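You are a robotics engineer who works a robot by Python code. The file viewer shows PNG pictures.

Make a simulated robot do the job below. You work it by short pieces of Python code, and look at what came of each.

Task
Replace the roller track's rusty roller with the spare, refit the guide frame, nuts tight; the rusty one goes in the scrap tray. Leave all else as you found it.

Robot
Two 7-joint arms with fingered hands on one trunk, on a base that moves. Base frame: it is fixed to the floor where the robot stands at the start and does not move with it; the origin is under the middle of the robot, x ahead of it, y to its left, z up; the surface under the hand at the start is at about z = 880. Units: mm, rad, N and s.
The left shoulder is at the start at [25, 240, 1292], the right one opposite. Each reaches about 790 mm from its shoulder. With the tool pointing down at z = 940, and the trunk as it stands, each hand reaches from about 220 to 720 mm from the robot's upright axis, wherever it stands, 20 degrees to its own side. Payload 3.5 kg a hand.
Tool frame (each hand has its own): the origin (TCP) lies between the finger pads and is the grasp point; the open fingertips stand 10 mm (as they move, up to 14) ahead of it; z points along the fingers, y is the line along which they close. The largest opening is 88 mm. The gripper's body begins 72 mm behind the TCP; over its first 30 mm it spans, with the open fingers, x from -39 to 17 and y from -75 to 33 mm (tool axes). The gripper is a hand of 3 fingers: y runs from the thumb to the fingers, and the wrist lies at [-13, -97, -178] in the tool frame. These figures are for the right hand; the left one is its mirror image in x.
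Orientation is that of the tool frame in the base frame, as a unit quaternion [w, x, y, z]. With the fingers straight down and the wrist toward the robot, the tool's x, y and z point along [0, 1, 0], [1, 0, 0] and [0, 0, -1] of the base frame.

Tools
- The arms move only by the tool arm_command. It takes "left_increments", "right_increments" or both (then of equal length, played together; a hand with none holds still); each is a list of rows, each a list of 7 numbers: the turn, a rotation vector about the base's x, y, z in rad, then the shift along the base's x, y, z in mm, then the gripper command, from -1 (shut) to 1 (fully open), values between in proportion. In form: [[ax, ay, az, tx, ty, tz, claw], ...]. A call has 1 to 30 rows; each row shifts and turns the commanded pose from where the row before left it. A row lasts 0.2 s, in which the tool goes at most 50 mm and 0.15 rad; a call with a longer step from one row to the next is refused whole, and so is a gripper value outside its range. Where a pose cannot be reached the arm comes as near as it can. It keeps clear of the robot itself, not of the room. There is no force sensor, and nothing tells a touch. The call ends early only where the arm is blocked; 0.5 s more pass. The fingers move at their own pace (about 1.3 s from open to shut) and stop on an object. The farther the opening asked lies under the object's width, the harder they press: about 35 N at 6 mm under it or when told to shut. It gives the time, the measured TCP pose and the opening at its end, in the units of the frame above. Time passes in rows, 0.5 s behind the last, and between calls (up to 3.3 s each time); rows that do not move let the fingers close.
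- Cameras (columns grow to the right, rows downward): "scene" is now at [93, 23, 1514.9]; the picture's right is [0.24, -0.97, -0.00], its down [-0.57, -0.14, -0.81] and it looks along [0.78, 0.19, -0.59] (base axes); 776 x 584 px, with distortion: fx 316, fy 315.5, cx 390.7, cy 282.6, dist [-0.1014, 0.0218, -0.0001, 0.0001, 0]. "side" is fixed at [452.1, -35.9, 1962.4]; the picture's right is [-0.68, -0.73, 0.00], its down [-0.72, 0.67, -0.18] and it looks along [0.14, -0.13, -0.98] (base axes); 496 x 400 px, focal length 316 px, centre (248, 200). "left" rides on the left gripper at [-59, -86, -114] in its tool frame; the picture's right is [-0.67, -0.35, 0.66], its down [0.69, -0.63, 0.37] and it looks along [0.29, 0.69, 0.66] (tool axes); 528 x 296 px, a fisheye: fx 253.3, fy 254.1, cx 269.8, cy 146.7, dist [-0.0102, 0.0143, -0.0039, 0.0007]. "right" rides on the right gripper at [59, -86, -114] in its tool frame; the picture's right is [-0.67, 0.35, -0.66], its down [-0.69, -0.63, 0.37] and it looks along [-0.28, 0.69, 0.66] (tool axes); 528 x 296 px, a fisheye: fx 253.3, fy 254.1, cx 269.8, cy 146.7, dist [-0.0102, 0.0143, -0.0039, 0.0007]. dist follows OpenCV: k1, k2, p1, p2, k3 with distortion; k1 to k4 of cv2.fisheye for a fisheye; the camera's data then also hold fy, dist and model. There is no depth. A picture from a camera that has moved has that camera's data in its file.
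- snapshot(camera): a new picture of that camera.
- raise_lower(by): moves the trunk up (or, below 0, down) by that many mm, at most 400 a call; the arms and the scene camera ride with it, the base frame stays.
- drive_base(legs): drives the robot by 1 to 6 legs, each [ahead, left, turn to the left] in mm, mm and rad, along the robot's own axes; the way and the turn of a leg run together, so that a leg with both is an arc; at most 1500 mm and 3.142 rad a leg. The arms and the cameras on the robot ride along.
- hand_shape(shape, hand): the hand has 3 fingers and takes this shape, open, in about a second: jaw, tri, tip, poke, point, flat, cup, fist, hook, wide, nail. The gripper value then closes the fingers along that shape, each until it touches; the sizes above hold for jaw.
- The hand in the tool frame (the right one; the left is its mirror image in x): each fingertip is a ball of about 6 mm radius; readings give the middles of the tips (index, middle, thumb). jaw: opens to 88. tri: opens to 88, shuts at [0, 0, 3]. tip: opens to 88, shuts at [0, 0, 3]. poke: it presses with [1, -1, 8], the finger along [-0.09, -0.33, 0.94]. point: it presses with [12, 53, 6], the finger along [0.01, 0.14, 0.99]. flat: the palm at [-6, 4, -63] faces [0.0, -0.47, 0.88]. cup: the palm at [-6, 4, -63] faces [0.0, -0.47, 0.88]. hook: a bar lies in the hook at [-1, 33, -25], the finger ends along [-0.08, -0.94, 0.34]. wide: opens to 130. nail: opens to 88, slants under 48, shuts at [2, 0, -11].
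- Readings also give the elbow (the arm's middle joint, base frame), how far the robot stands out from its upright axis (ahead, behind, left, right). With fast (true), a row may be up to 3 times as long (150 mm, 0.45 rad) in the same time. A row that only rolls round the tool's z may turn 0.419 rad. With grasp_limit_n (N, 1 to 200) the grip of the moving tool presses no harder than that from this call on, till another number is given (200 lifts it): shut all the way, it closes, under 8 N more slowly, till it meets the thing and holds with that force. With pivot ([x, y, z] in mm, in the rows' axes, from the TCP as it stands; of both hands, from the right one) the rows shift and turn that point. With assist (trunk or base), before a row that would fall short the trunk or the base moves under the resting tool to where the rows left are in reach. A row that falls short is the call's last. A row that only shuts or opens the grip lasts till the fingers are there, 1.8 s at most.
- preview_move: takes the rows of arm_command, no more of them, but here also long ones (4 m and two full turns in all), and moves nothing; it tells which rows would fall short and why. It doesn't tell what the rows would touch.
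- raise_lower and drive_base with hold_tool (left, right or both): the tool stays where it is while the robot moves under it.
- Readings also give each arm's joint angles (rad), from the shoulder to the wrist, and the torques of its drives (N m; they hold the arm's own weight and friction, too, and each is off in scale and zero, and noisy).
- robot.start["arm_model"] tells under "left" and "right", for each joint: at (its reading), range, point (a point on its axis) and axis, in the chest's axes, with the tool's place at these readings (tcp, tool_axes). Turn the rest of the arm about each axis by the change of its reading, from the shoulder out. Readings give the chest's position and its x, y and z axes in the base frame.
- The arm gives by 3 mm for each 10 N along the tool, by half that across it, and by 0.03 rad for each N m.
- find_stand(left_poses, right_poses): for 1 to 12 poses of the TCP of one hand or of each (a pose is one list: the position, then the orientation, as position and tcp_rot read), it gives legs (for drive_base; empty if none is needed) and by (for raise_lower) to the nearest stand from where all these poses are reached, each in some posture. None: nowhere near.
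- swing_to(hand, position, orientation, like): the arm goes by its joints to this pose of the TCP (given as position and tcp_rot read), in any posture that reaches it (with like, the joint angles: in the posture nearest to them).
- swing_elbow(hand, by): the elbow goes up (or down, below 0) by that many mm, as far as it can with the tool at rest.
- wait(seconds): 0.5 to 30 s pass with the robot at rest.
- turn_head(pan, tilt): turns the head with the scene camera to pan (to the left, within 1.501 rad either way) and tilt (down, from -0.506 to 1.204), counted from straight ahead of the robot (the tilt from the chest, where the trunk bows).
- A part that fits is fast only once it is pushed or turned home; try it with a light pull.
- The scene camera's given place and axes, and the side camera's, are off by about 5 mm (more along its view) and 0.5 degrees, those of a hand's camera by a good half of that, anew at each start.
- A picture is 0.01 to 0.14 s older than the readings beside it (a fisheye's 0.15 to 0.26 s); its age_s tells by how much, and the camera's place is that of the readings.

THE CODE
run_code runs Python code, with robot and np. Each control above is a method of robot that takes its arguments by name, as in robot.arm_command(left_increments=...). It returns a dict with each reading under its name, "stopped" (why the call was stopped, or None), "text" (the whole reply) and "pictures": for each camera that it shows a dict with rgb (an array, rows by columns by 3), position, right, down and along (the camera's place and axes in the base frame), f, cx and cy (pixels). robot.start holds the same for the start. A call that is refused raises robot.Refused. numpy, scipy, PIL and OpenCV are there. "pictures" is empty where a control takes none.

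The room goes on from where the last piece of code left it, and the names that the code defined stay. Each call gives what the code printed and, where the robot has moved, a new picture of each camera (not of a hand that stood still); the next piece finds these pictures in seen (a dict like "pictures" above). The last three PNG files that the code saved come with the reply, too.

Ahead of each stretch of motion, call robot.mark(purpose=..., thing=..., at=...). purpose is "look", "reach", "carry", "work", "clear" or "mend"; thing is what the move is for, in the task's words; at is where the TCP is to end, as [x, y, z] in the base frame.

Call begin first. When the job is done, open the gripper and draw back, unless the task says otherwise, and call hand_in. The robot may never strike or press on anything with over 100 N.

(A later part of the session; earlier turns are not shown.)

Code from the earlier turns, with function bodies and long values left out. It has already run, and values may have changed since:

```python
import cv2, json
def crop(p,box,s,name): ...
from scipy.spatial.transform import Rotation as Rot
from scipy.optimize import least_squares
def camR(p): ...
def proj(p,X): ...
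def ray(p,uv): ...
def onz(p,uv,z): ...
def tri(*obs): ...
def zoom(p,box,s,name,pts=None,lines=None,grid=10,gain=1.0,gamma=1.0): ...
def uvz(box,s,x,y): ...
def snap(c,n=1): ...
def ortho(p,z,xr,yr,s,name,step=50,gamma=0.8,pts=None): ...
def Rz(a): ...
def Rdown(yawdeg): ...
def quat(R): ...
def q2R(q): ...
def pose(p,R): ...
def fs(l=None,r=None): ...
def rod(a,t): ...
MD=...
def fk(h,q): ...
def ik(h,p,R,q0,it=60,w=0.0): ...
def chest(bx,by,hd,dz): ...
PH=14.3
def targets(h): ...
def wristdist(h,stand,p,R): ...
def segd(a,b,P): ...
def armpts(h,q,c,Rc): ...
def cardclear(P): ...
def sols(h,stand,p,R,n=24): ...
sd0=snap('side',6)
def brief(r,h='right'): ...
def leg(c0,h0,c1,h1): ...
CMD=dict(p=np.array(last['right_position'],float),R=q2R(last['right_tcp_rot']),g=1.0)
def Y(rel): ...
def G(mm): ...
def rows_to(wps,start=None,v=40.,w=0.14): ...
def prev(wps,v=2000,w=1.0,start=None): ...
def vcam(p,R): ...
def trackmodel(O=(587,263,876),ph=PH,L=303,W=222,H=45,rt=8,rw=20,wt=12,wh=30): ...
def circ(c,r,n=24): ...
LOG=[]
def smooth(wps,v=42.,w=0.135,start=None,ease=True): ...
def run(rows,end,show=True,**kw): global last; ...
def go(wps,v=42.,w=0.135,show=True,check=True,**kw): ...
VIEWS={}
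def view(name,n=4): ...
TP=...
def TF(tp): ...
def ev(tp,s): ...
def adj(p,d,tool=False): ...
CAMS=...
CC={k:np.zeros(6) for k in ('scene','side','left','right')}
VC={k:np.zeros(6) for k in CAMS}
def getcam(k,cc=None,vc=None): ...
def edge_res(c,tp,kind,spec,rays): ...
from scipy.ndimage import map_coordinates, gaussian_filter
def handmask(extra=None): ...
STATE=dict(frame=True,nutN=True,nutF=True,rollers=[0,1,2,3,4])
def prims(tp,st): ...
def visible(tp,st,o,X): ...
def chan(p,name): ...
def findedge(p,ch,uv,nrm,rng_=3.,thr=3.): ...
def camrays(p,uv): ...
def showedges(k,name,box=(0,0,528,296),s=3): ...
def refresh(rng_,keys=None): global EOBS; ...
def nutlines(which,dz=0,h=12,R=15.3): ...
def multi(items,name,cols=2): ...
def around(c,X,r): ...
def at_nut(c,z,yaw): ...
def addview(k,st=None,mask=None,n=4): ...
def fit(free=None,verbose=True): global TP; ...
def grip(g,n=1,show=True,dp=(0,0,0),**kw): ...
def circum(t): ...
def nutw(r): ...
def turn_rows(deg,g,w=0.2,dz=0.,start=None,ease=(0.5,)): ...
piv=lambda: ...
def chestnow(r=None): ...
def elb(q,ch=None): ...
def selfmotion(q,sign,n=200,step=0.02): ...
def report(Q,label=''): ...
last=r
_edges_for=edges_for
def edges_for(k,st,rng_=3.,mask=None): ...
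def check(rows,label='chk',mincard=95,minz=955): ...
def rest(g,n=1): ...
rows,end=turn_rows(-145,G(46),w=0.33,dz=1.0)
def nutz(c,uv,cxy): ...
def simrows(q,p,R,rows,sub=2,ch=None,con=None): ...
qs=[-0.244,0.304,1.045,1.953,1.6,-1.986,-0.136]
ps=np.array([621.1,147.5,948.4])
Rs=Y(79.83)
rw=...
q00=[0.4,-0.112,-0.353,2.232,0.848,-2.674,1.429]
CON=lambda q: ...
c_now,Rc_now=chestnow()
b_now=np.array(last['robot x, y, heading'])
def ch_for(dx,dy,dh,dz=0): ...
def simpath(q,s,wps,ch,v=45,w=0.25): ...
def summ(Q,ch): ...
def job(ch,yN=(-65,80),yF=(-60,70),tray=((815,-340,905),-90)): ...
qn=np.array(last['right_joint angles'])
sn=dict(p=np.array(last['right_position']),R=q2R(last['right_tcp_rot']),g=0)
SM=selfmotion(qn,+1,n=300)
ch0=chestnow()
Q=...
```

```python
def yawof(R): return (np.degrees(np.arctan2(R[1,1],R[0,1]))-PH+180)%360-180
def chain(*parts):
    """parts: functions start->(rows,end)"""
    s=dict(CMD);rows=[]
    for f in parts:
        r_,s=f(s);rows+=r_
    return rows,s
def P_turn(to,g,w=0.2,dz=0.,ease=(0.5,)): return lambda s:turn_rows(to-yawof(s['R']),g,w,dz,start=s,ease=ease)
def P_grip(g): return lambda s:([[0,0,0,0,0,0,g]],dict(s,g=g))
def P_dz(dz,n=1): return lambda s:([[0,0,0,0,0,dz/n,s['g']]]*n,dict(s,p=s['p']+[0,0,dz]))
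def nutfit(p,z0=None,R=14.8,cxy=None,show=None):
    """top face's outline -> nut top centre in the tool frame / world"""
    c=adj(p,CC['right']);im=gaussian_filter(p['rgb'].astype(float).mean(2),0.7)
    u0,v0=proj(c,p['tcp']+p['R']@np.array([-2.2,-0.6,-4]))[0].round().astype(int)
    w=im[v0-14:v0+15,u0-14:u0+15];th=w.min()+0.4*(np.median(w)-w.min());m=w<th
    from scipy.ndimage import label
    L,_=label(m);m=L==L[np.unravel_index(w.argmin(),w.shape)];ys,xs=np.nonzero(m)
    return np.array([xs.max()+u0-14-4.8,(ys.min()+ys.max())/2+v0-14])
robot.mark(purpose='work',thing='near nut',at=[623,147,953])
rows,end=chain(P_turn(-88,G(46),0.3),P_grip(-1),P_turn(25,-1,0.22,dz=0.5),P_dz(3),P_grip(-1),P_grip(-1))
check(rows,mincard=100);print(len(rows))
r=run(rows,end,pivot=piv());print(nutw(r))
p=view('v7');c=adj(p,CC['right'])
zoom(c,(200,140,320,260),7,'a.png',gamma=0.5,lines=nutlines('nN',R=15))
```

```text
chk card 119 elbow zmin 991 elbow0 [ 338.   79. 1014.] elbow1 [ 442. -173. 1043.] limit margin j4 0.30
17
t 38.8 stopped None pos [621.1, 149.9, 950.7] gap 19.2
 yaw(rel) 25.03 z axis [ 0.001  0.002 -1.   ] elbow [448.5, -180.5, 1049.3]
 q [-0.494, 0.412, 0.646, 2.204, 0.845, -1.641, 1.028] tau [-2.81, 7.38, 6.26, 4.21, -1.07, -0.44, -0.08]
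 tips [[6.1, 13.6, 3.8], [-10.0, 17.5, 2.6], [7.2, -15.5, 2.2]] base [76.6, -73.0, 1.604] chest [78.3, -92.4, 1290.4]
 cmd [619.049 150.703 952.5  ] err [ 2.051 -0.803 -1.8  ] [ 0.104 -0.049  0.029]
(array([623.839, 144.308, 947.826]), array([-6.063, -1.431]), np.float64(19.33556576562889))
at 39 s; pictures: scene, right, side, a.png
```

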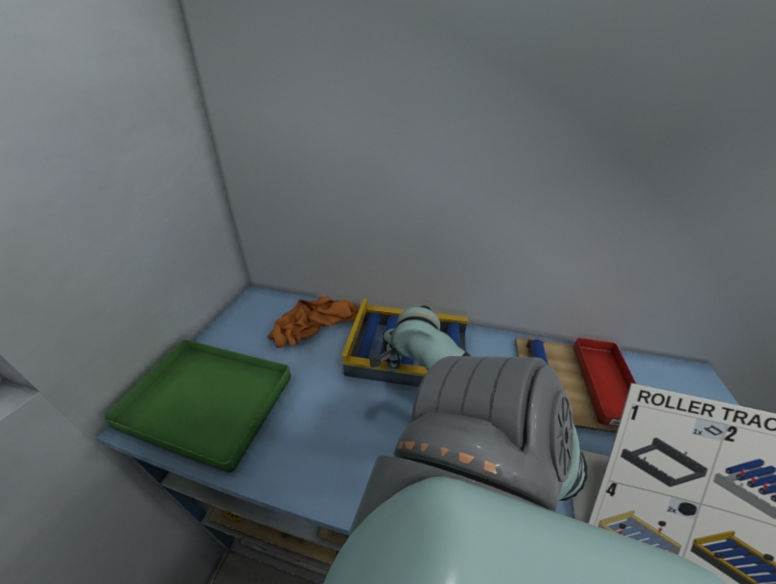

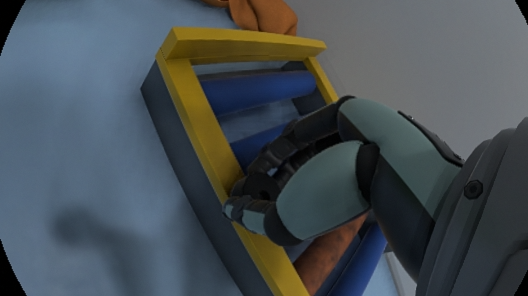

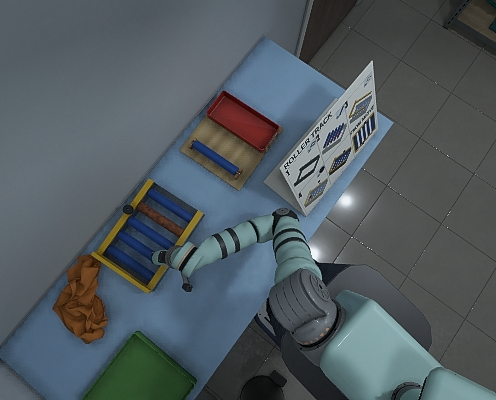

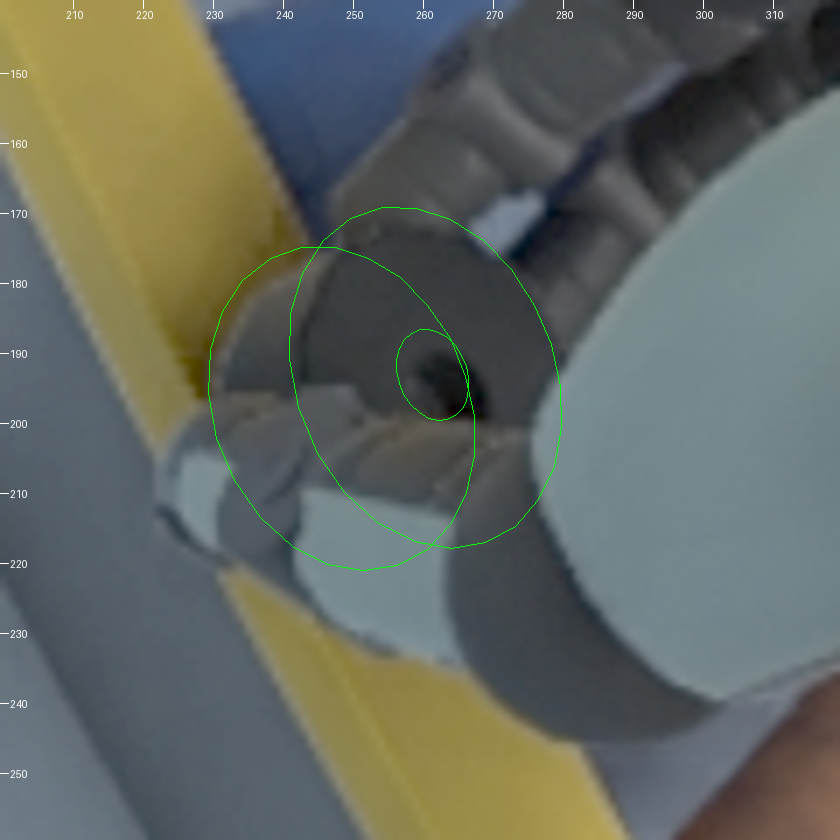

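```python
def stroke_off(a,b,lift=2.5,back=2.5,rise=0.5,N=14,name='v',w=0.24,mincard=100):
    rows,end=chain(P_dz(-back),P_grip(G(46)),P_turn(a,G(46),0.34),P_grip(-1),P_turn(b,-1,w,dz=rise),P_dz(lift),P_grip(-1))
    check(rows,mincard=mincard)
    r=run(rows,end,pivot=piv(),grasp_limit_n=N);print(nutw(r))
    return view(name)
p=stroke_off(-88,25,back=3,name='v8');c=adj(p,CC['right'])
zoom(c,(200,140,320,260),7,'a.png',gamma=0.5,lines=nutlines('nN',R=15))
```

```text
chk card 105 elbow zmin 992 elbow0 [ 450. -179. 1049.] elbow1 [ 459. -184. 1057.] limit margin j6 0.23
t 46.1 stopped None pos [621.6, 150.2, 951.9] gap 24.4
 yaw(rel) 24.88 z axis [-0.001  0.003 -1.   ] elbow [451.0, -181.6, 1052.0]
 q [-0.494, 0.414, 0.649, 2.204, 0.848, -1.642, 1.033] tau [-1.5, 7.8, 5.98, 4.91, -0.53, 0.07, -0.02]
 tips [[4.7, 17.0, 2.8], [-8.6, 18.5, 2.8], [0.6, -20.2, 2.1]] base [76.5, -73.0, 1.604] chest [80.6, -93.8, 1290.3]
 cmd [619.049 150.703 952.5  ] err [ 2.551 -0.503 -0.6  ] [ 0.153  0.055 -0.123]
(array([623.487, 146.524, 949.322]), array([-4.049, -0.862]), np.float64(19.889319819329337))
at 46 s; pictures: scene, right, side, a.png
```

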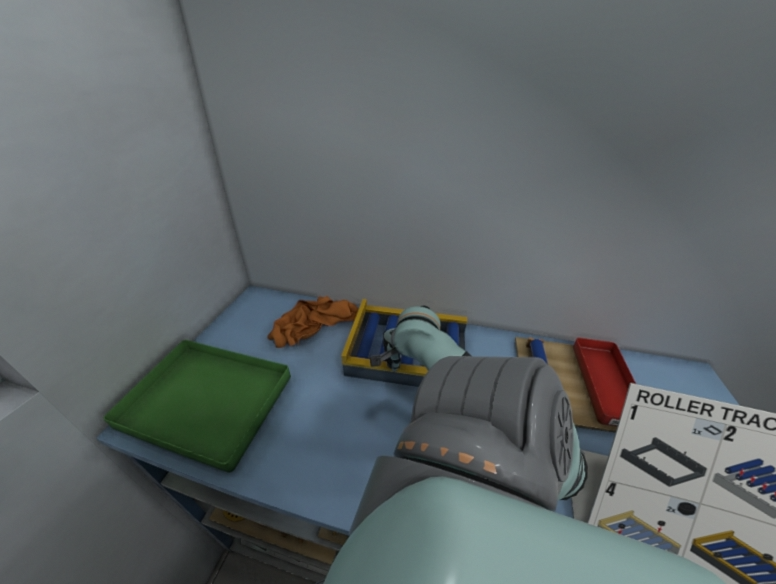

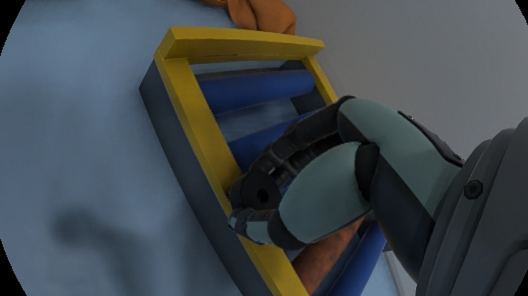

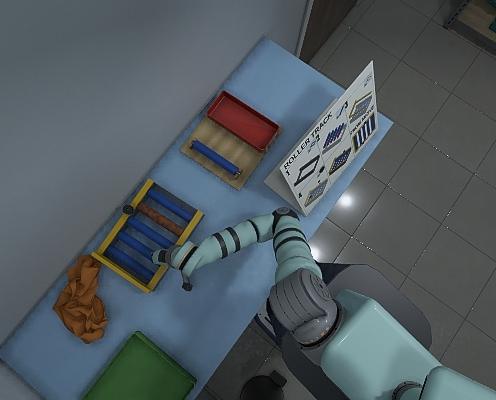

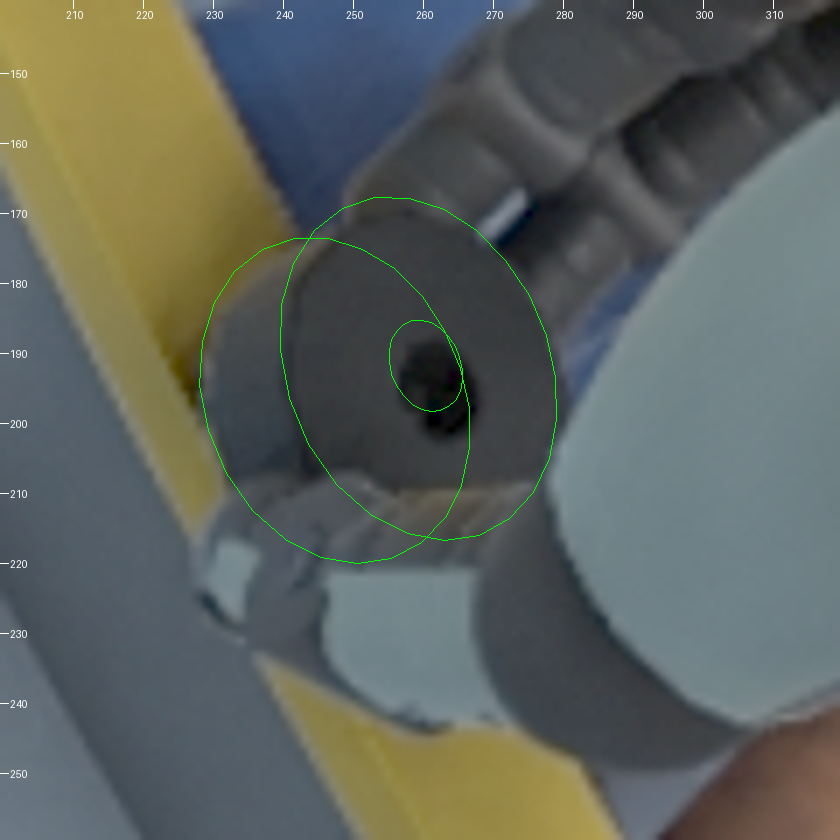

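```python
def locate(k,st=None,mask=None,rngs=(5,2.5,1.5),verbose=True):
    """pose of the hand camera against the track model; returns corrected camera"""
    p=VIEWS[k];had=k in CAMS;CAMS[k]=(p,'right');old=VC.get(k,np.zeros(6)).copy();VC[k]=old.copy()
    mask=handmask([(215,160),(290,160),(290,245),(215,245)]) if mask is None else mask
    for rg in rngs:
        E=[e for e in _edges_for(k,st or STATE,rg,mask) if not(e[1]=='line' and e[2][0].startswith('(wt,'))]
        def res(d):
            c=adj(p,CC['right']+d)
            return np.concatenate([edge_res(c,TP,kind,spec,rays)/0.3/np.sqrt(max(1,len(uv)/4)) for _,kind,spec,uv,rays in E]+[d/np.array([3,3,3,.25,.25,.25])])
        s=least_squares(res,VC[k],loss='soft_l1',f_scale=1.5);VC[k]=s.x
    c=getcam(k);c0=adj(p,CC['right'])
    X=p['tcp'];Xt=c['position']+camR(c).T@camR(c0)@(X-c0['position'])
    if verbose: print(k,'edges',len(E),'cost',round(s.cost,1),'tcp by track minus reading',Xt-X,'rot',s.x[3:])
    if not had: del CAMS[k];del VC[k]
    else: VC[k]=old
    c['tcp_t']=Xt;c['E']=E
    return c
def nutpose(c,guess,R=14.8,h=11.5,verbose=True,fixxy=False):
    """fit the knob's top outline (left part: top face against side; right part: against background)"""
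    X=np.array(guess,float)
    for it,rg in enumerate((3.5,2,1.5)):
        t=np.linspace(0,2*np.pi,60,endpoint=False);D=np.stack([np.cos(t),np.sin(t),0*t],1)
        uv=proj(c,X+R*D);nr=proj(c,X+(R+.5)*D)-uv;tg=np.gradient(uv,axis=0);nr=np.stack([tg[:,1],-tg[:,0]],1);nr/=np.linalg.norm(nr,axis=1)[:,None]
        ok=uv[:,1]<proj(c,X)[0,1]+12
        q,ok2=findedge(c,'l',uv[ok],nr[ok],rg,thr=1.0);q=q[ok2];Dd=np.array([ray(c,u) for u in q]);o=c['position']
        def res(x):
            XX=np.r_[guess[:2],x[2]] if fixxy else x
            tt=(XX[2]-o[2])/Dd[:,2];return np.r_[(np.linalg.norm(o+Dd*tt[:,None]-XX,axis=1)-R)/0.3,(x-guess)/np.array([1.5,1.5,4])]
        X=least_squares(res,X,loss='cauchy').x
    return X
sN=ev(TP,'(nNu,nNv,nz)')
its=[]
for k in ('v3','v6','v5','v8'):
    c=locate(k);X=nutpose(c,sN+[0,0,1],fixxy=True);X2=nutpose(c,sN+[0,0,1]);print('   nut top',X-sN,X2-sN)
    its.append((c,(225,160,295,230),8,dict(gamma=0.4,lines=[circ(X,14.8),circ(X,4)])))
multi(its,'a.png')
```

```text
v3 edges 14 cost 31.8 tcp by track minus reading [-0.413 -0.248  0.051] rot [ 0.111 -0.201  0.057]
   nut top [0.    0.    1.013] [-0.49   3.385  4.2  ]
v6 edges 14 cost 32.7 tcp by track minus reading [ 0.168 -0.127 -0.468] rot [0.069 0.11  0.112]
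   nut top [0.    0.    0.457] [-0.7    3.307  3.765]
v5 edges 11 cost 35.7 tcp by track minus reading [-0.763 -0.534  0.172] rot [-0.16   0.159 -0.1  ]
   nut top [0.    0.    0.204] [-2.428 -5.914  6.42 ]
v8 edges 15 cost 59.4 tcp by track minus reading [0.389 2.557 0.829] rot [ 0.055 -0.056  0.001]
   nut top [0.    0.    2.083] [-4.962  0.288  6.808]
at 46 s; pictures: t.png, a.png
```

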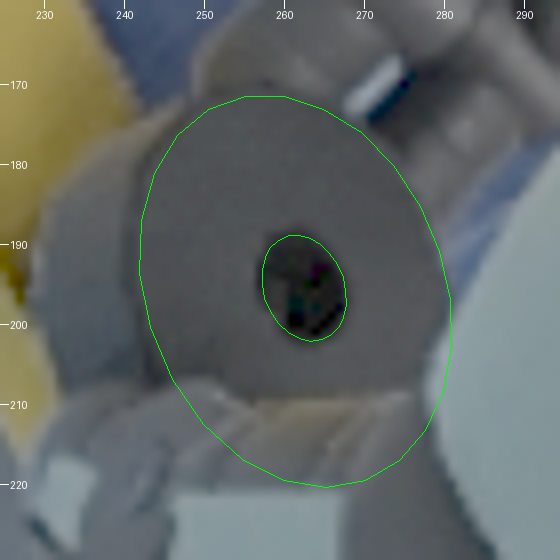

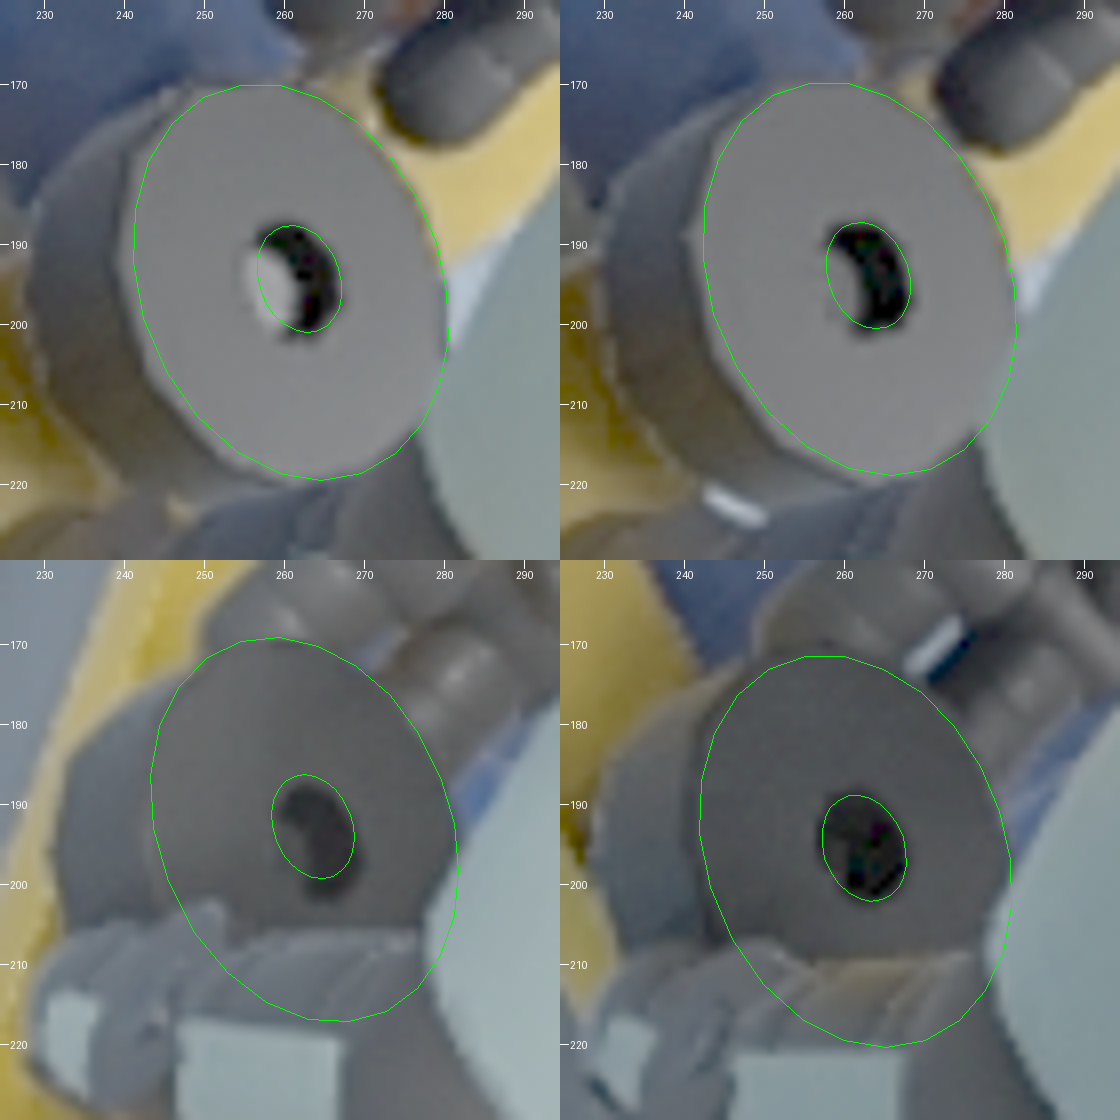

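```python
def shift_between(a,b,box):
    x0,y0,x1,y1=box
    A=cv2.cvtColor(a['rgb'],cv2.COLOR_RGB2LAB)[...,2].astype(np.float32);B=cv2.cvtColor(b['rgb'],cv2.COLOR_RGB2LAB)[...,2].astype(np.float32)
    A=gaussian_filter(A,0.7);B=gaussian_filter(B,0.7)
    yy,xx=np.mgrid[y0:y1,x0:x1];a_=A[y0:y1,x0:x1]
    def res(d): return (map_coordinates(B,[yy+d[1],xx+d[0]],order=3)*d[2]+d[3]-a_).ravel()
    d=least_squares(res,[0,0,1,0],loss='soft_l1',f_scale=2).x
    uv=np.array([(x0+x1)/2,(y0+y1)/2]);return onz(a,uv+d[:2],935)-onz(a,uv,935)
def trackmoved():
    s=snap('side',4)
    for nme,box in (('far left',(88,235,122,268)),('far right',(138,174,165,200)),('near right',(186,205,208,226)),('near left',(132,275,158,296))): print(nme,shift_between(sd0,s,box)[:2].round(1),end='; ')
    print();return s
s_=trackmoved()
```

```text
far left [ 0.1 -0.1]; far right [ 0.1 -0.1]; near right [ 0. -0.]; near left [-0.  0.];
at 46 s; pictures: none, as the robot has not moved
```

```python
NT=np.array([-2.6,-0.6,0])
def shownut(k,which='nN',name='a.png'):
    c=locate(k);s=ev(TP,f'({which}u,{which}v,nz)');X=nutpose(c,s+[0,0,c['tcp_t'][2]+3-s[2]],R=15.3,fixxy=True);print('   nut rise',(X-s)[2].round(2),' tcp z by track',c['tcp_t'][2].round(1))
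    zoom(c,(200,140,320,260),5,name,gamma=0.4,lines=[circ(X,15.3),circ(X,4)]);return X[2]-s[2]
p=stroke_off(-88,25,back=2.5,name='v9');shownut('v9')
```

```text
chk card 103 elbow zmin 992 elbow0 [ 453. -180. 1050.] elbow1 [ 462. -185. 1057.] limit margin j6 0.23
t 52.6 stopped None pos [621.1, 150.5, 952.3] gap 24.3
 yaw(rel) 25.29 z axis [ 0.001  0.002 -1.   ] elbow [447.4, -174.8, 1050.0]
 q [-0.48, 0.394, 0.66, 2.21, 0.848, -1.656, 1.011] tau [-1.17, 7.68, 5.0, 4.16, -0.34, 0.05, -0.03]
 tips [[4.7, 17.0, 2.8], [-9.4, 17.7, 3.2], [0.6, -19.0, 1.7]] base [76.6, -73.0, 1.604] chest [79.2, -92.4, 1290.0]
 cmd [619.049 150.703 953.   ] err [ 2.051 -0.203 -0.7  ] [ 0.104 -0.049  0.286]
(array([622.904, 147.806, 949.73 ]), array([-3.228, -0.331]), np.float64(19.057771932062284))
v9 edges 15 cost 59.5 tcp by track minus reading [0.134 1.866 0.294] rot [ 0.404 -0.163 -0.081]
   nut rise 2.08  tcp z by track 952.6
at 53 s; pictures: scene, side, a.png
```

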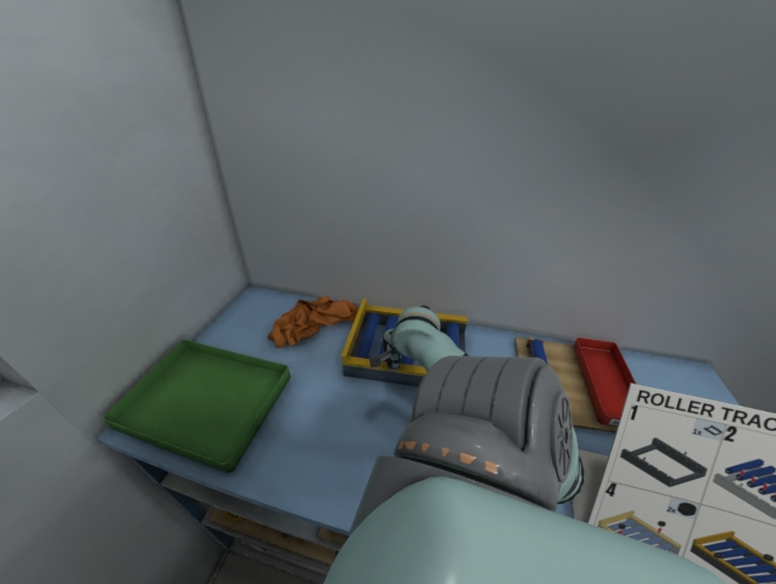

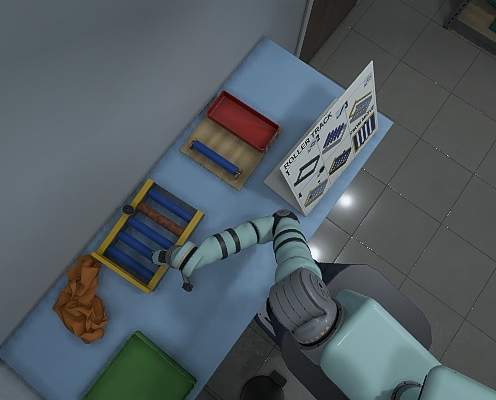

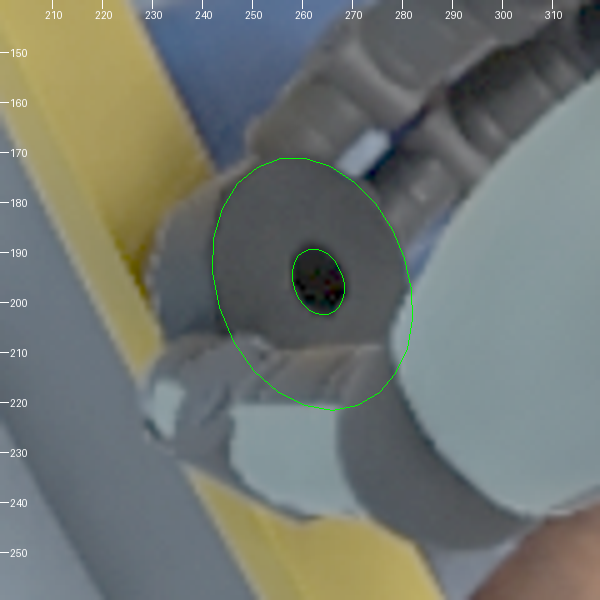

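```python
tot=484;prevz=2.08
for i in range(3):
    k=f'n{i}';p=stroke_off(-88,25,back=2.5,name=k);tot+=113;z=shownut(k);print('== total',tot)
    if z-prevz>1.3 or last['right_position'][2]-CMD['p'][2]>0.3: break
    prevz=z
```

```text
chk card 109 elbow zmin 991 elbow0 [ 446. -175. 1045.] elbow1 [ 455. -180. 1052.] limit margin j6 0.25
t 59.2 stopped None pos [622.8, 148.9, 951.8] gap 24.2
 yaw(rel) 25.29 z axis [ 0.001 -0.003 -1.   ] elbow [447.8, -177.1, 1046.0]
 q [-0.487, 0.408, 0.658, 2.21, 0.857, -1.662, 1.023] tau [-1.05, 8.0, 5.5, 4.11, -0.56, 0.07, -0.04]
 tips [[4.7, 17.0, 2.8], [-9.4, 17.7, 3.2], [0.5, -19.3, 1.4]] base [76.5, -73.0, 1.604] chest [79.0, -92.5, 1290.0]
 cmd [619.049 150.703 953.5  ] err [ 3.751 -1.803 -1.7  ] [-0.153 -0.054  0.286]
(array([624.498, 146.098, 949.342]), array([-3.235, -0.475]), np.float64(19.19204551526424))
n0 edges 15 cost 55.9 tcp by track minus reading [0.758 1.411 0.467] rot [ 0.075 -0.112 -0.158]
   nut rise 2.37  tcp z by track 952.3
== total 597
chk card 106 elbow zmin 992 elbow0 [ 450. -177. 1048.] elbow1 [ 459. -182. 1056.] limit margin j6 0.22
t 65.6 stopped None pos [622.3, 149.5, 953.4] gap 23.0
 yaw(rel) 25.29 z axis [-0.002  0.005 -1.   ] elbow [449.7, -175.6, 1049.9]
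 q [-0.489, 0.41, 0.66, 2.21, 0.86, -1.655, 1.023] tau [-1.66, 7.65, 5.93, 4.61, -0.59, 0.36, -0.07]
 tips [[6.1, 16.5, 3.6], [-9.2, 18.6, 3.8], [0.5, -18.6, 2.6]] base [76.5, -73.0, 1.604] chest [79.0, -92.7, 1290.4]
 cmd [619.049 150.703 954.   ] err [ 3.251 -1.203 -0.6  ] [0.305 0.109 0.286]
(array([624.889, 146.545, 950.046]), array([-3.944,  0.106]), np.float64(19.22649942490794))
n1 edges 15 cost 60.9 tcp by track minus reading [0.281 0.765 1.188] rot [ 0.753 -0.445 -0.011]
   nut rise 3.02  tcp z by track 954.6
== total 710
chk card 105 elbow zmin 992 elbow0 [ 450. -178. 1049.] elbow1 [ 460. -183. 1057.] limit margin j6 0.22
t 72.5 stopped None pos [621.8, 149.8, 953.9] gap 24.5
 yaw(rel) 25.29 z axis [ 0.002  0.004 -1.   ] elbow [445.7, -174.2, 1046.7]
 q [-0.473, 0.389, 0.674, 2.217, 0.859, -1.674, 1.007] tau [-2.61, 7.62, 5.07, 4.4, -0.48, -0.25, -0.13]
 tips [[5.2, 17.0, 2.6], [-9.6, 18.3, 3.8], [-0.7, -18.1, 1.9]] base [76.6, -73.0, 1.604] chest [79.1, -92.1, 1290.0]
 cmd [619.049 150.703 954.5  ] err [ 2.751 -0.903 -0.6  ] [ 0.207 -0.098  0.286]
(array([624.518, 147.238, 951.129]), array([-3.711,  0.452]), np.float64(18.79462980025655))
n2 edges 15 cost 58.3 tcp by track minus reading [-0.432  3.015  0.316] rot [ 0.223 -0.17  -0.192]
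   nut rise 3.16  tcp z by track 954.2
== total 823
at 73 s; pictures: scene, side, a.png
```

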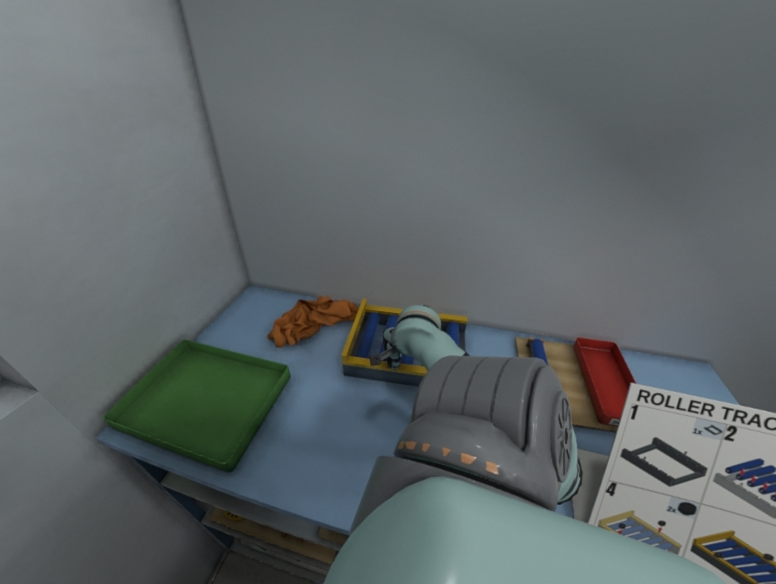

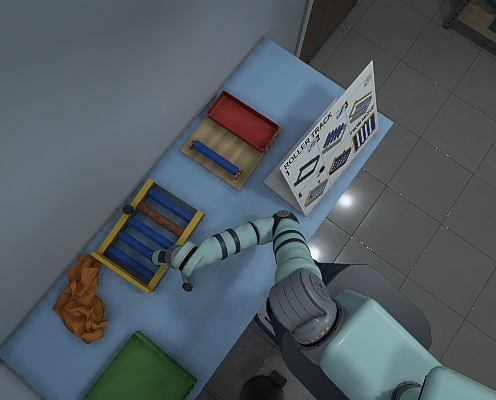

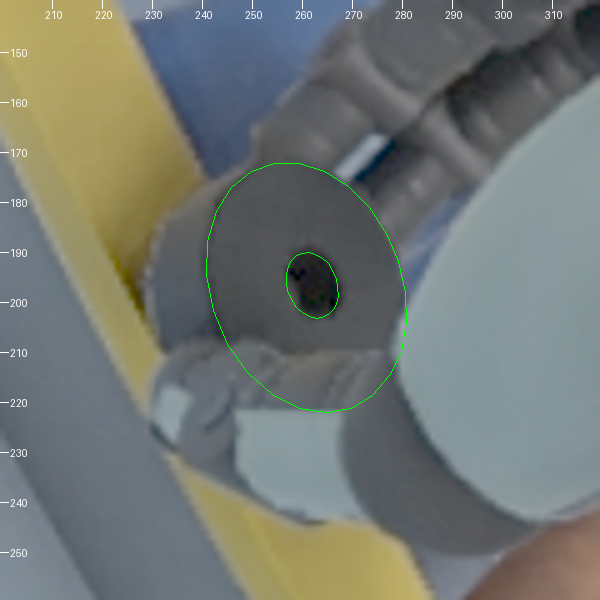

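```python
GO=G(44)
def stroke2(a,b,back,lift,rise=0.4,N=14,name='v',mincard=98,wt=0.3,wb=0.41,rests=1):
    rows,end=chain(P_grip(GO),P_turn(a,GO,wb,dz=-back),P_grip(-1),P_turn(b,-1,wt,dz=rise+lift),*[P_grip(-1)]*rests)
    check(rows,mincard=mincard)
    r=run(rows,end,show=False,pivot=piv(),grasp_limit_n=N)
    print('t',r['time_s'],'err',np.array(r['right_position'])-CMD['p'],'yaw',round(yawof(q2R(r['right_tcp_rot'])),1),'gap',r['right_finger_gap'],r['right_fingertips'],'elbow',r['right_elbow'],r['right_joint torques'])
    return view(name,3)
prevz=3.16
for i in range(3,6):
    k=f'n{i}';p=stroke2(-92,24,2.7 if i==3 else 2.5,2.5,name=k);tot+=116;z=shownut(k);print('== total',tot)
    if z-prevz>1.3 or last['right_position'][2]-CMD['p'][2]>0.3: break
    prevz=z
```

```text
chk card 110 elbow zmin 991 elbow0 [ 447. -173. 1044.] elbow1 [ 455. -178. 1051.] limit margin j6 0.22
t 78.4 err [ 0.709 -1.424  1.5  ] yaw 24.5 gap 24.2 [[5.2, 17.0, 2.6], [-9.8, 18.4, 2.7], [1.7, -19.0, 2.4]] elbow [439.1, -167.5, 1042.6] [-2.36, 7.05, 5.01, 3.37, -0.5, -0.4, -0.15]
n3 edges 15 cost 67.1 tcp by track minus reading [0.149 1.362 0.842] rot [ 0.085  0.035 -0.055]
   nut rise 3.66  tcp z by track 957.0
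== total 939
at 78 s; pictures: scene, side, a.png
```

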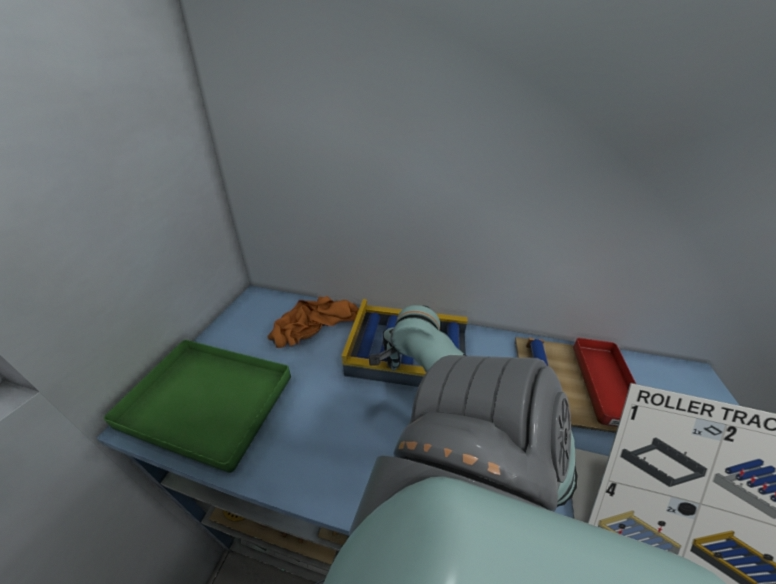

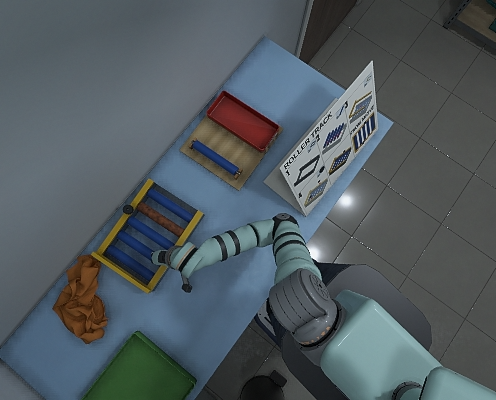

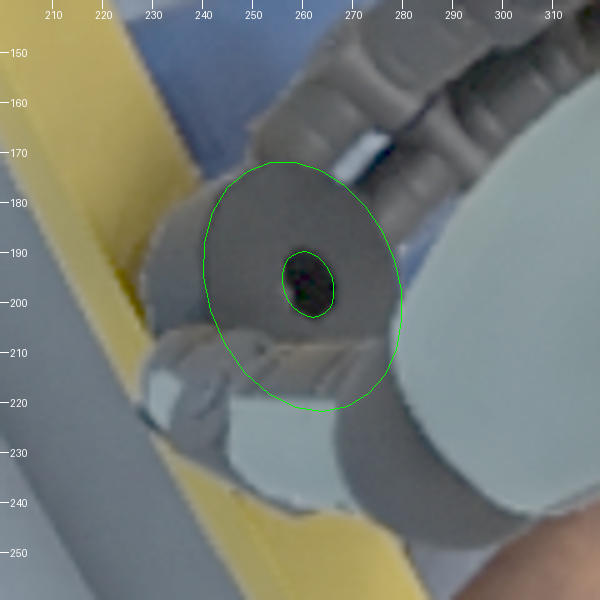

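```python
rows,end=chain(P_dz(3),P_grip(-1));r=run(rows,end);p=view('n3b');shownut('n3b')
```

```text
t 79.1 stopped None pos [620.7, 149.2, 956.4] gap 24.5
 yaw(rel) 24.52 z axis [-0.002 -0.004 -1.   ] elbow [441.7, -169.3, 1041.8]
 q [-0.452, 0.368, 0.686, 2.22, 0.857, -1.71, 1.007] tau [-1.5, 8.35, 5.99, 4.82, -0.81, -0.04, -0.12]
 tips [[5.2, 17.0, 2.6], [-9.8, 18.4, 2.7], [1.7, -19.0, 2.4]] base [76.6, -73.1, 1.604] chest [80.9, -93.6, 1291.4]
 cmd [619.091 150.724 957.7  ] err [ 1.609 -1.524 -1.3  ] [-0.206  0.1    0.517]
n3b edges 15 cost 62.7 tcp by track minus reading [0.37  2.434 1.355] rot [ 0.047  0.084 -0.042]
   nut rise 3.86  tcp z by track 957.8
at 79 s; pictures: scene, side, a.png
```

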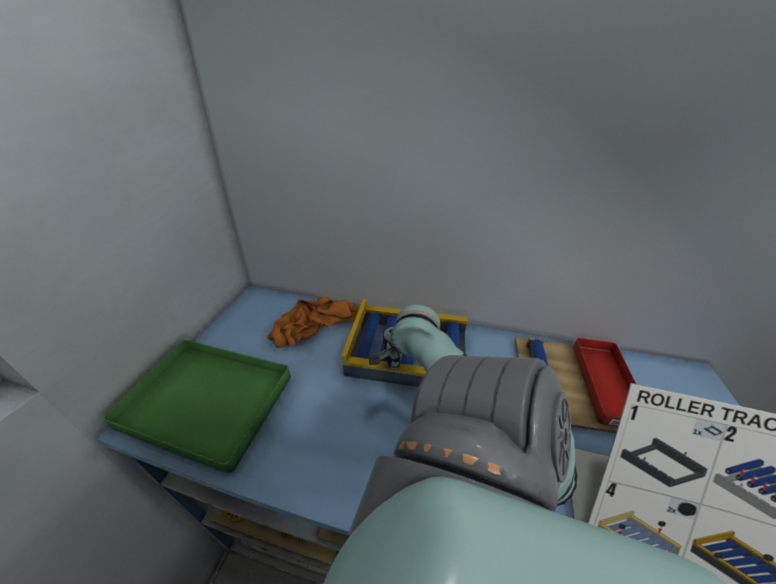

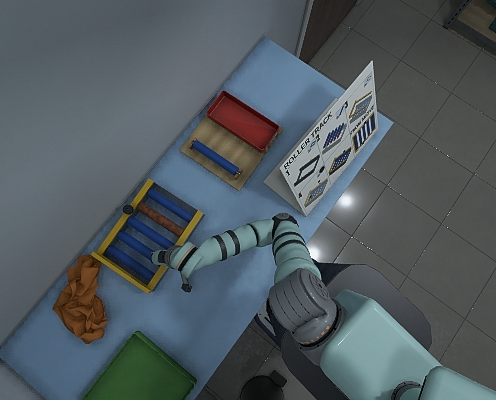

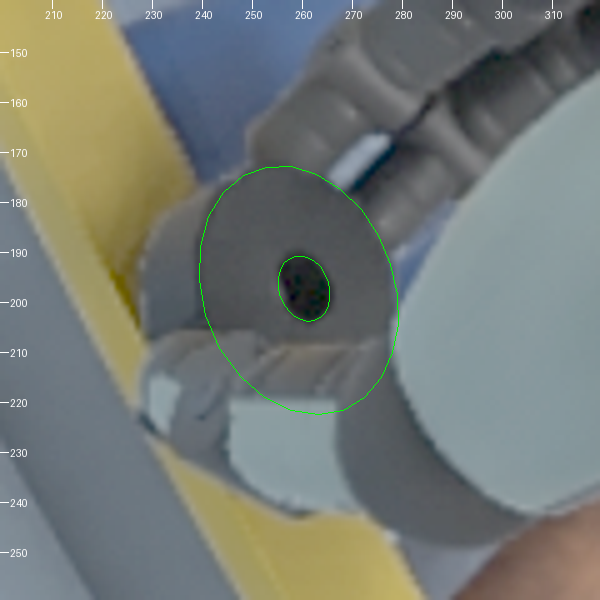

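```python
def stroke3(a,b,ztarget,lift=0.,rise=0.4,N=14,name=None,mincard=98,wt=0.28,wb=0.4,cxy=None):
    parts=[P_grip(GO),lambda s:P_turn(a,GO,wb,dz=ztarget-s['p'][2])(s),P_grip(-1),P_turn(b,-1,wt,dz=rise)]
    if lift: parts+=[P_dz(lift),P_grip(-1)]
    rows,end=chain(*parts)
    check(rows,mincard=mincard)
    r=run(rows,end,show=False,pivot=piv(),grasp_limit_n=N)
    print('t',r['time_s'],'err',np.array(r['right_position'])-CMD['p'],'yaw',round(yawof(q2R(r['right_tcp_rot'])),1),'gap',r['right_finger_gap'],r['right_fingertips'],'elbow',r['right_elbow'],r['right_joint torques'])
    if name: return view(name,3)
zfor=lambda deg:948.4+1.38*deg/360
for i in range(4,8):
    k=f'n{i}';pull=i%2==1
    stroke3(-92,24,zfor(tot),lift=3 if pull else 0,name=k if pull else None);tot+=116
    if pull:
        z=shownut(k);print('== total',tot,'expected',round(1.4*tot/360,2))
        if z-1.4*tot/360>1.2: break
```

```text
chk card 112 elbow zmin 993 elbow0 [ 443. -169. 1041.] elbow1 [ 452. -178. 1049.] limit margin j6 0.24
t 85.2 err [ 3.709 -2.324  1.9  ] yaw 24.1 gap 22.3 [[5.2, 17.0, 2.6], [-9.8, 18.4, 2.7], [0.3, -17.9, 2.7]] elbow [441.9, -168.2, 1044.6] [-1.7, 6.35, 4.71, 3.56, -0.31, 0.14, -0.09]
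chk card 111 elbow zmin 992 elbow0 [ 444. -172. 1042.] elbow1 [ 454. -178. 1050.] limit margin j6 0.22
t 91.3 err [1.509 0.676 0.256] yaw 24.4 gap 22.3 [[4.4, 17.8, 4.2], [-8.8, 17.7, 3.7], [1.1, -18.6, 1.7]] elbow [444.4, -171.4, 1043.2] [-0.57, 8.18, 5.8, 4.86, -0.59, 0.17, -0.01]
n5 edges 15 cost 68.4 tcp by track minus reading [-0.219  1.136  0.183] rot [ 0.376 -0.117 -0.263]
   nut rise 4.35  tcp z by track 956.3
== total 1171 expected 4.55
chk card 111 elbow zmin 991 elbow0 [ 443. -172. 1041.] elbow1 [ 452. -179. 1049.] limit margin j6 0.22
t 97.8 err [1.209 1.076 3.111] yaw 24.3 gap 22.6 [[4.9, 17.6, 2.6], [-8.8, 17.7, 3.7], [0.4, -19.3, 2.3]] elbow [442.2, -165.4, 1041.0] [-3.4, 6.55, 4.36, 2.84, -0.5, -0.54, -0.17]
chk card 115 elbow zmin 993 elbow0 [ 442. -169. 1041.] elbow1 [ 451. -174. 1048.] limit margin j6 0.23
t 104.0 err [ 1.909  0.476 -0.133] yaw 24.5 gap 23.5 [[5.5, 17.0, 4.4], [-8.5, 17.9, 2.9], [0.2, -19.6, 2.5]] elbow [433.8, -165.5, 1034.4] [-2.11, 6.59, 4.55, 4.51, -0.29, -0.29, -0.06]
n7 edges 15 cost 64.6 tcp by track minus reading [ 1.276  0.917 -0.356] rot [ 0.387 -0.27   0.037]
   nut rise 5.22  tcp z by track 956.2
== total 1403 expected 5.46
at 104 s; pictures: scene, side, a.png
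```

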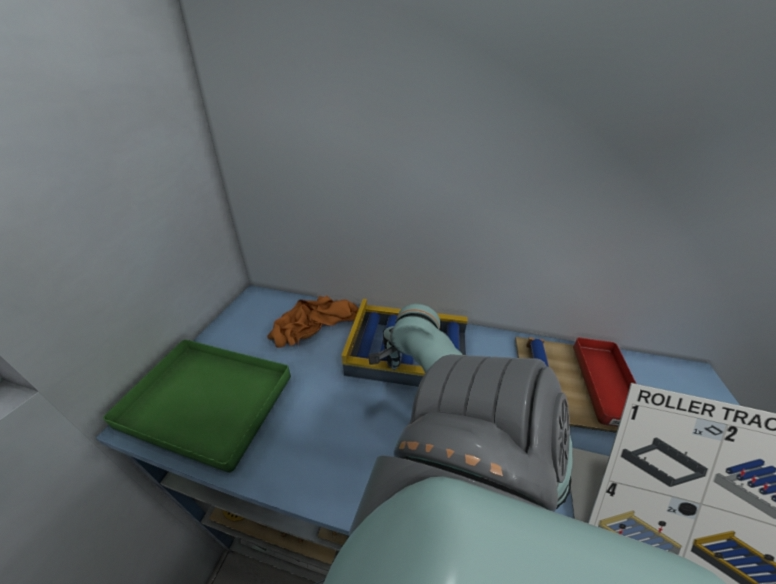

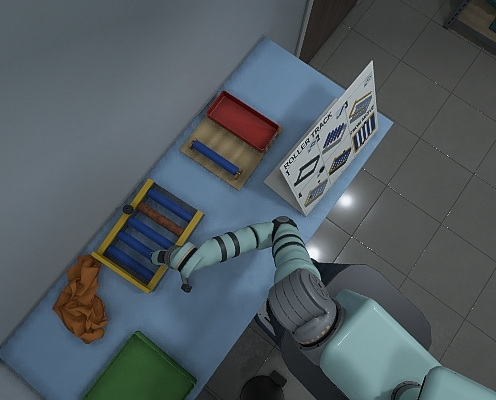

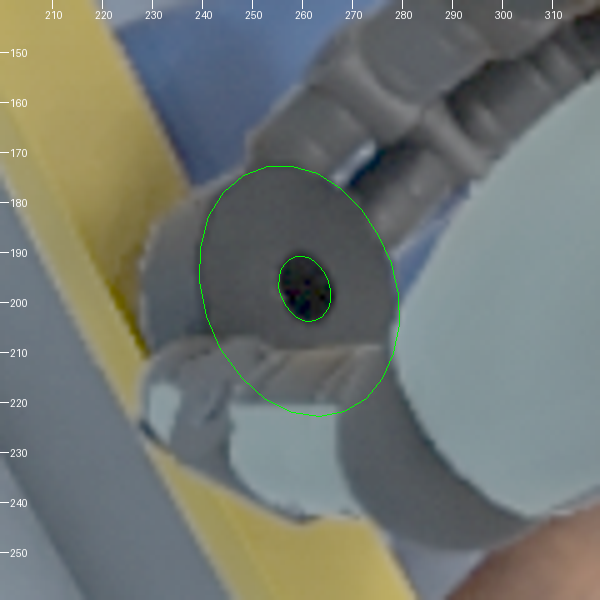

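```python
rows,end=chain(P_dz(3),P_grip(-1));r=run(rows,end);p=view('n7b');shownut('n7b')
```

```text
t 104.5 stopped None pos [621.4, 150.4, 957.9] gap 23.2
 yaw(rel) 24.62 z axis [-0.006  0.001 -1.   ] elbow [433.9, -163.1, 1035.1]
 q [-0.429, 0.344, 0.712, 2.229, 0.866, -1.737, 0.983] tau [-1.77, 7.99, 5.96, 6.2, -0.51, 0.03, -0.01]
 tips [[5.5, 17.0, 4.4], [-8.5, 17.9, 2.9], [0.2, -19.6, 2.5]] base [76.6, -73.0, 1.604] chest [78.8, -92.8, 1289.6]
 cmd [619.091 150.724 959.733] err [ 2.309 -0.324 -1.833] [0.047 0.359 0.621]
n7b edges 15 cost 61.2 tcp by track minus reading [-0.348  2.553  0.871] rot [ 0.152 -0.01  -0.091]
   nut rise 5.14  tcp z by track 958.8
at 105 s; pictures: scene, side, a.png
```

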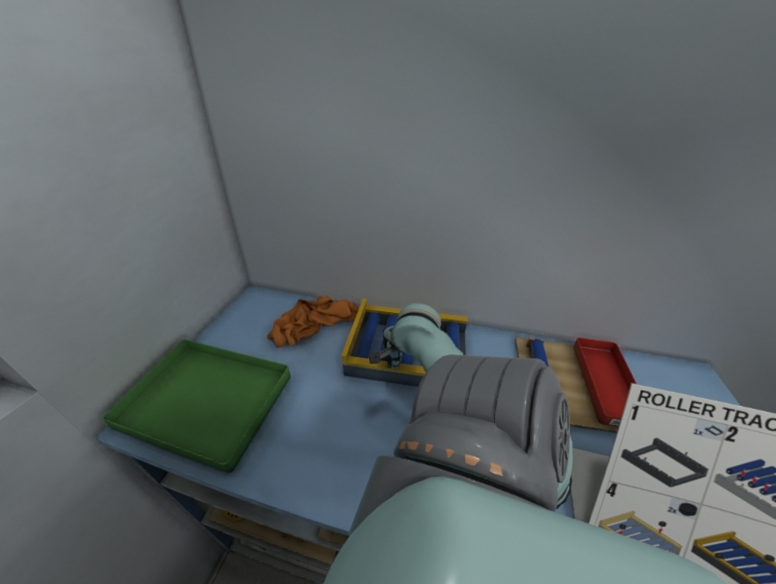

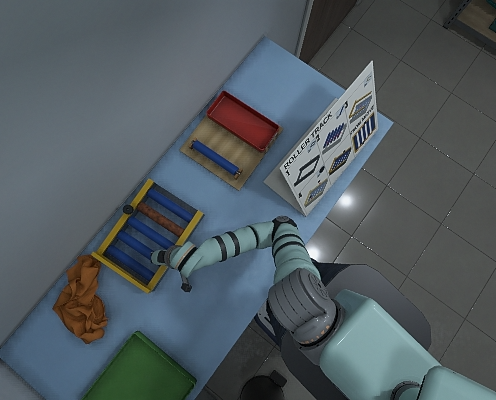

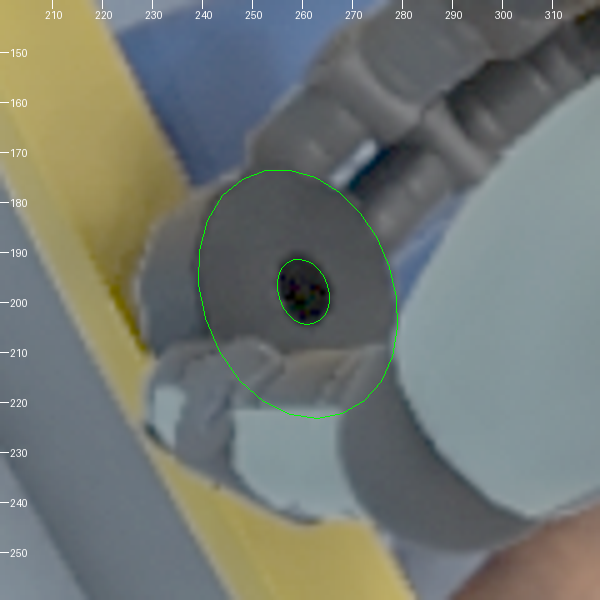

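```python
zfor=lambda deg:946.9+1.32*deg/360
for i in range(8,12):
    k=f'n{i}';pull=i%2==1
    stroke3(-92,24,zfor(tot),lift=5 if pull else 0,name=k if pull else None);tot+=116
    if pull:
        z=shownut(k);print('== total',tot,'expected',round(1.33*tot/360,2))
        if abs(z-1.33*tot/360)>1.0 or last['right_position'][2]-CMD['p'][2]>0.2: break
```

```text
chk card 118 elbow zmin 990 elbow0 [ 436. -163. 1033.] elbow1 [ 444. -173. 1042.] limit margin j6 0.26
t 110.5 err [ 2.409 -3.224  5.456] yaw 24.1 gap 24.4 [[5.3, 17.2, 3.4], [-8.5, 17.9, 2.9], [-0.3, -20.4, 2.0]] elbow [432.6, -161.7, 1031.4] [-1.83, 5.96, 3.57, 3.1, -0.02, -0.16, 0.04]
chk card 122 elbow zmin 991 elbow0 [ 433. -164. 1033.] elbow1 [ 442. -168. 1038.] limit margin j6 0.26
t 116.7 err [ 2.009 -2.424  4.23 ] yaw 24.5 gap 24.5 [[6.5, 16.8, 2.2], [-8.5, 17.9, 2.9], [1.2, -19.8, 2.8]] elbow [435.3, -163.1, 1036.3] [-0.78, 6.79, 4.03, 3.7, -0.03, 0.19, 0.04]
n9 edges 15 cost 50.4 tcp by track minus reading [ 0.109  1.544 -2.515] rot [ 0.16  -0.015  0.083]
   nut rise 8.45  tcp z by track 959.6
== total 1635 expected 6.04
at 117 s; pictures: scene, right, side, a.png
```

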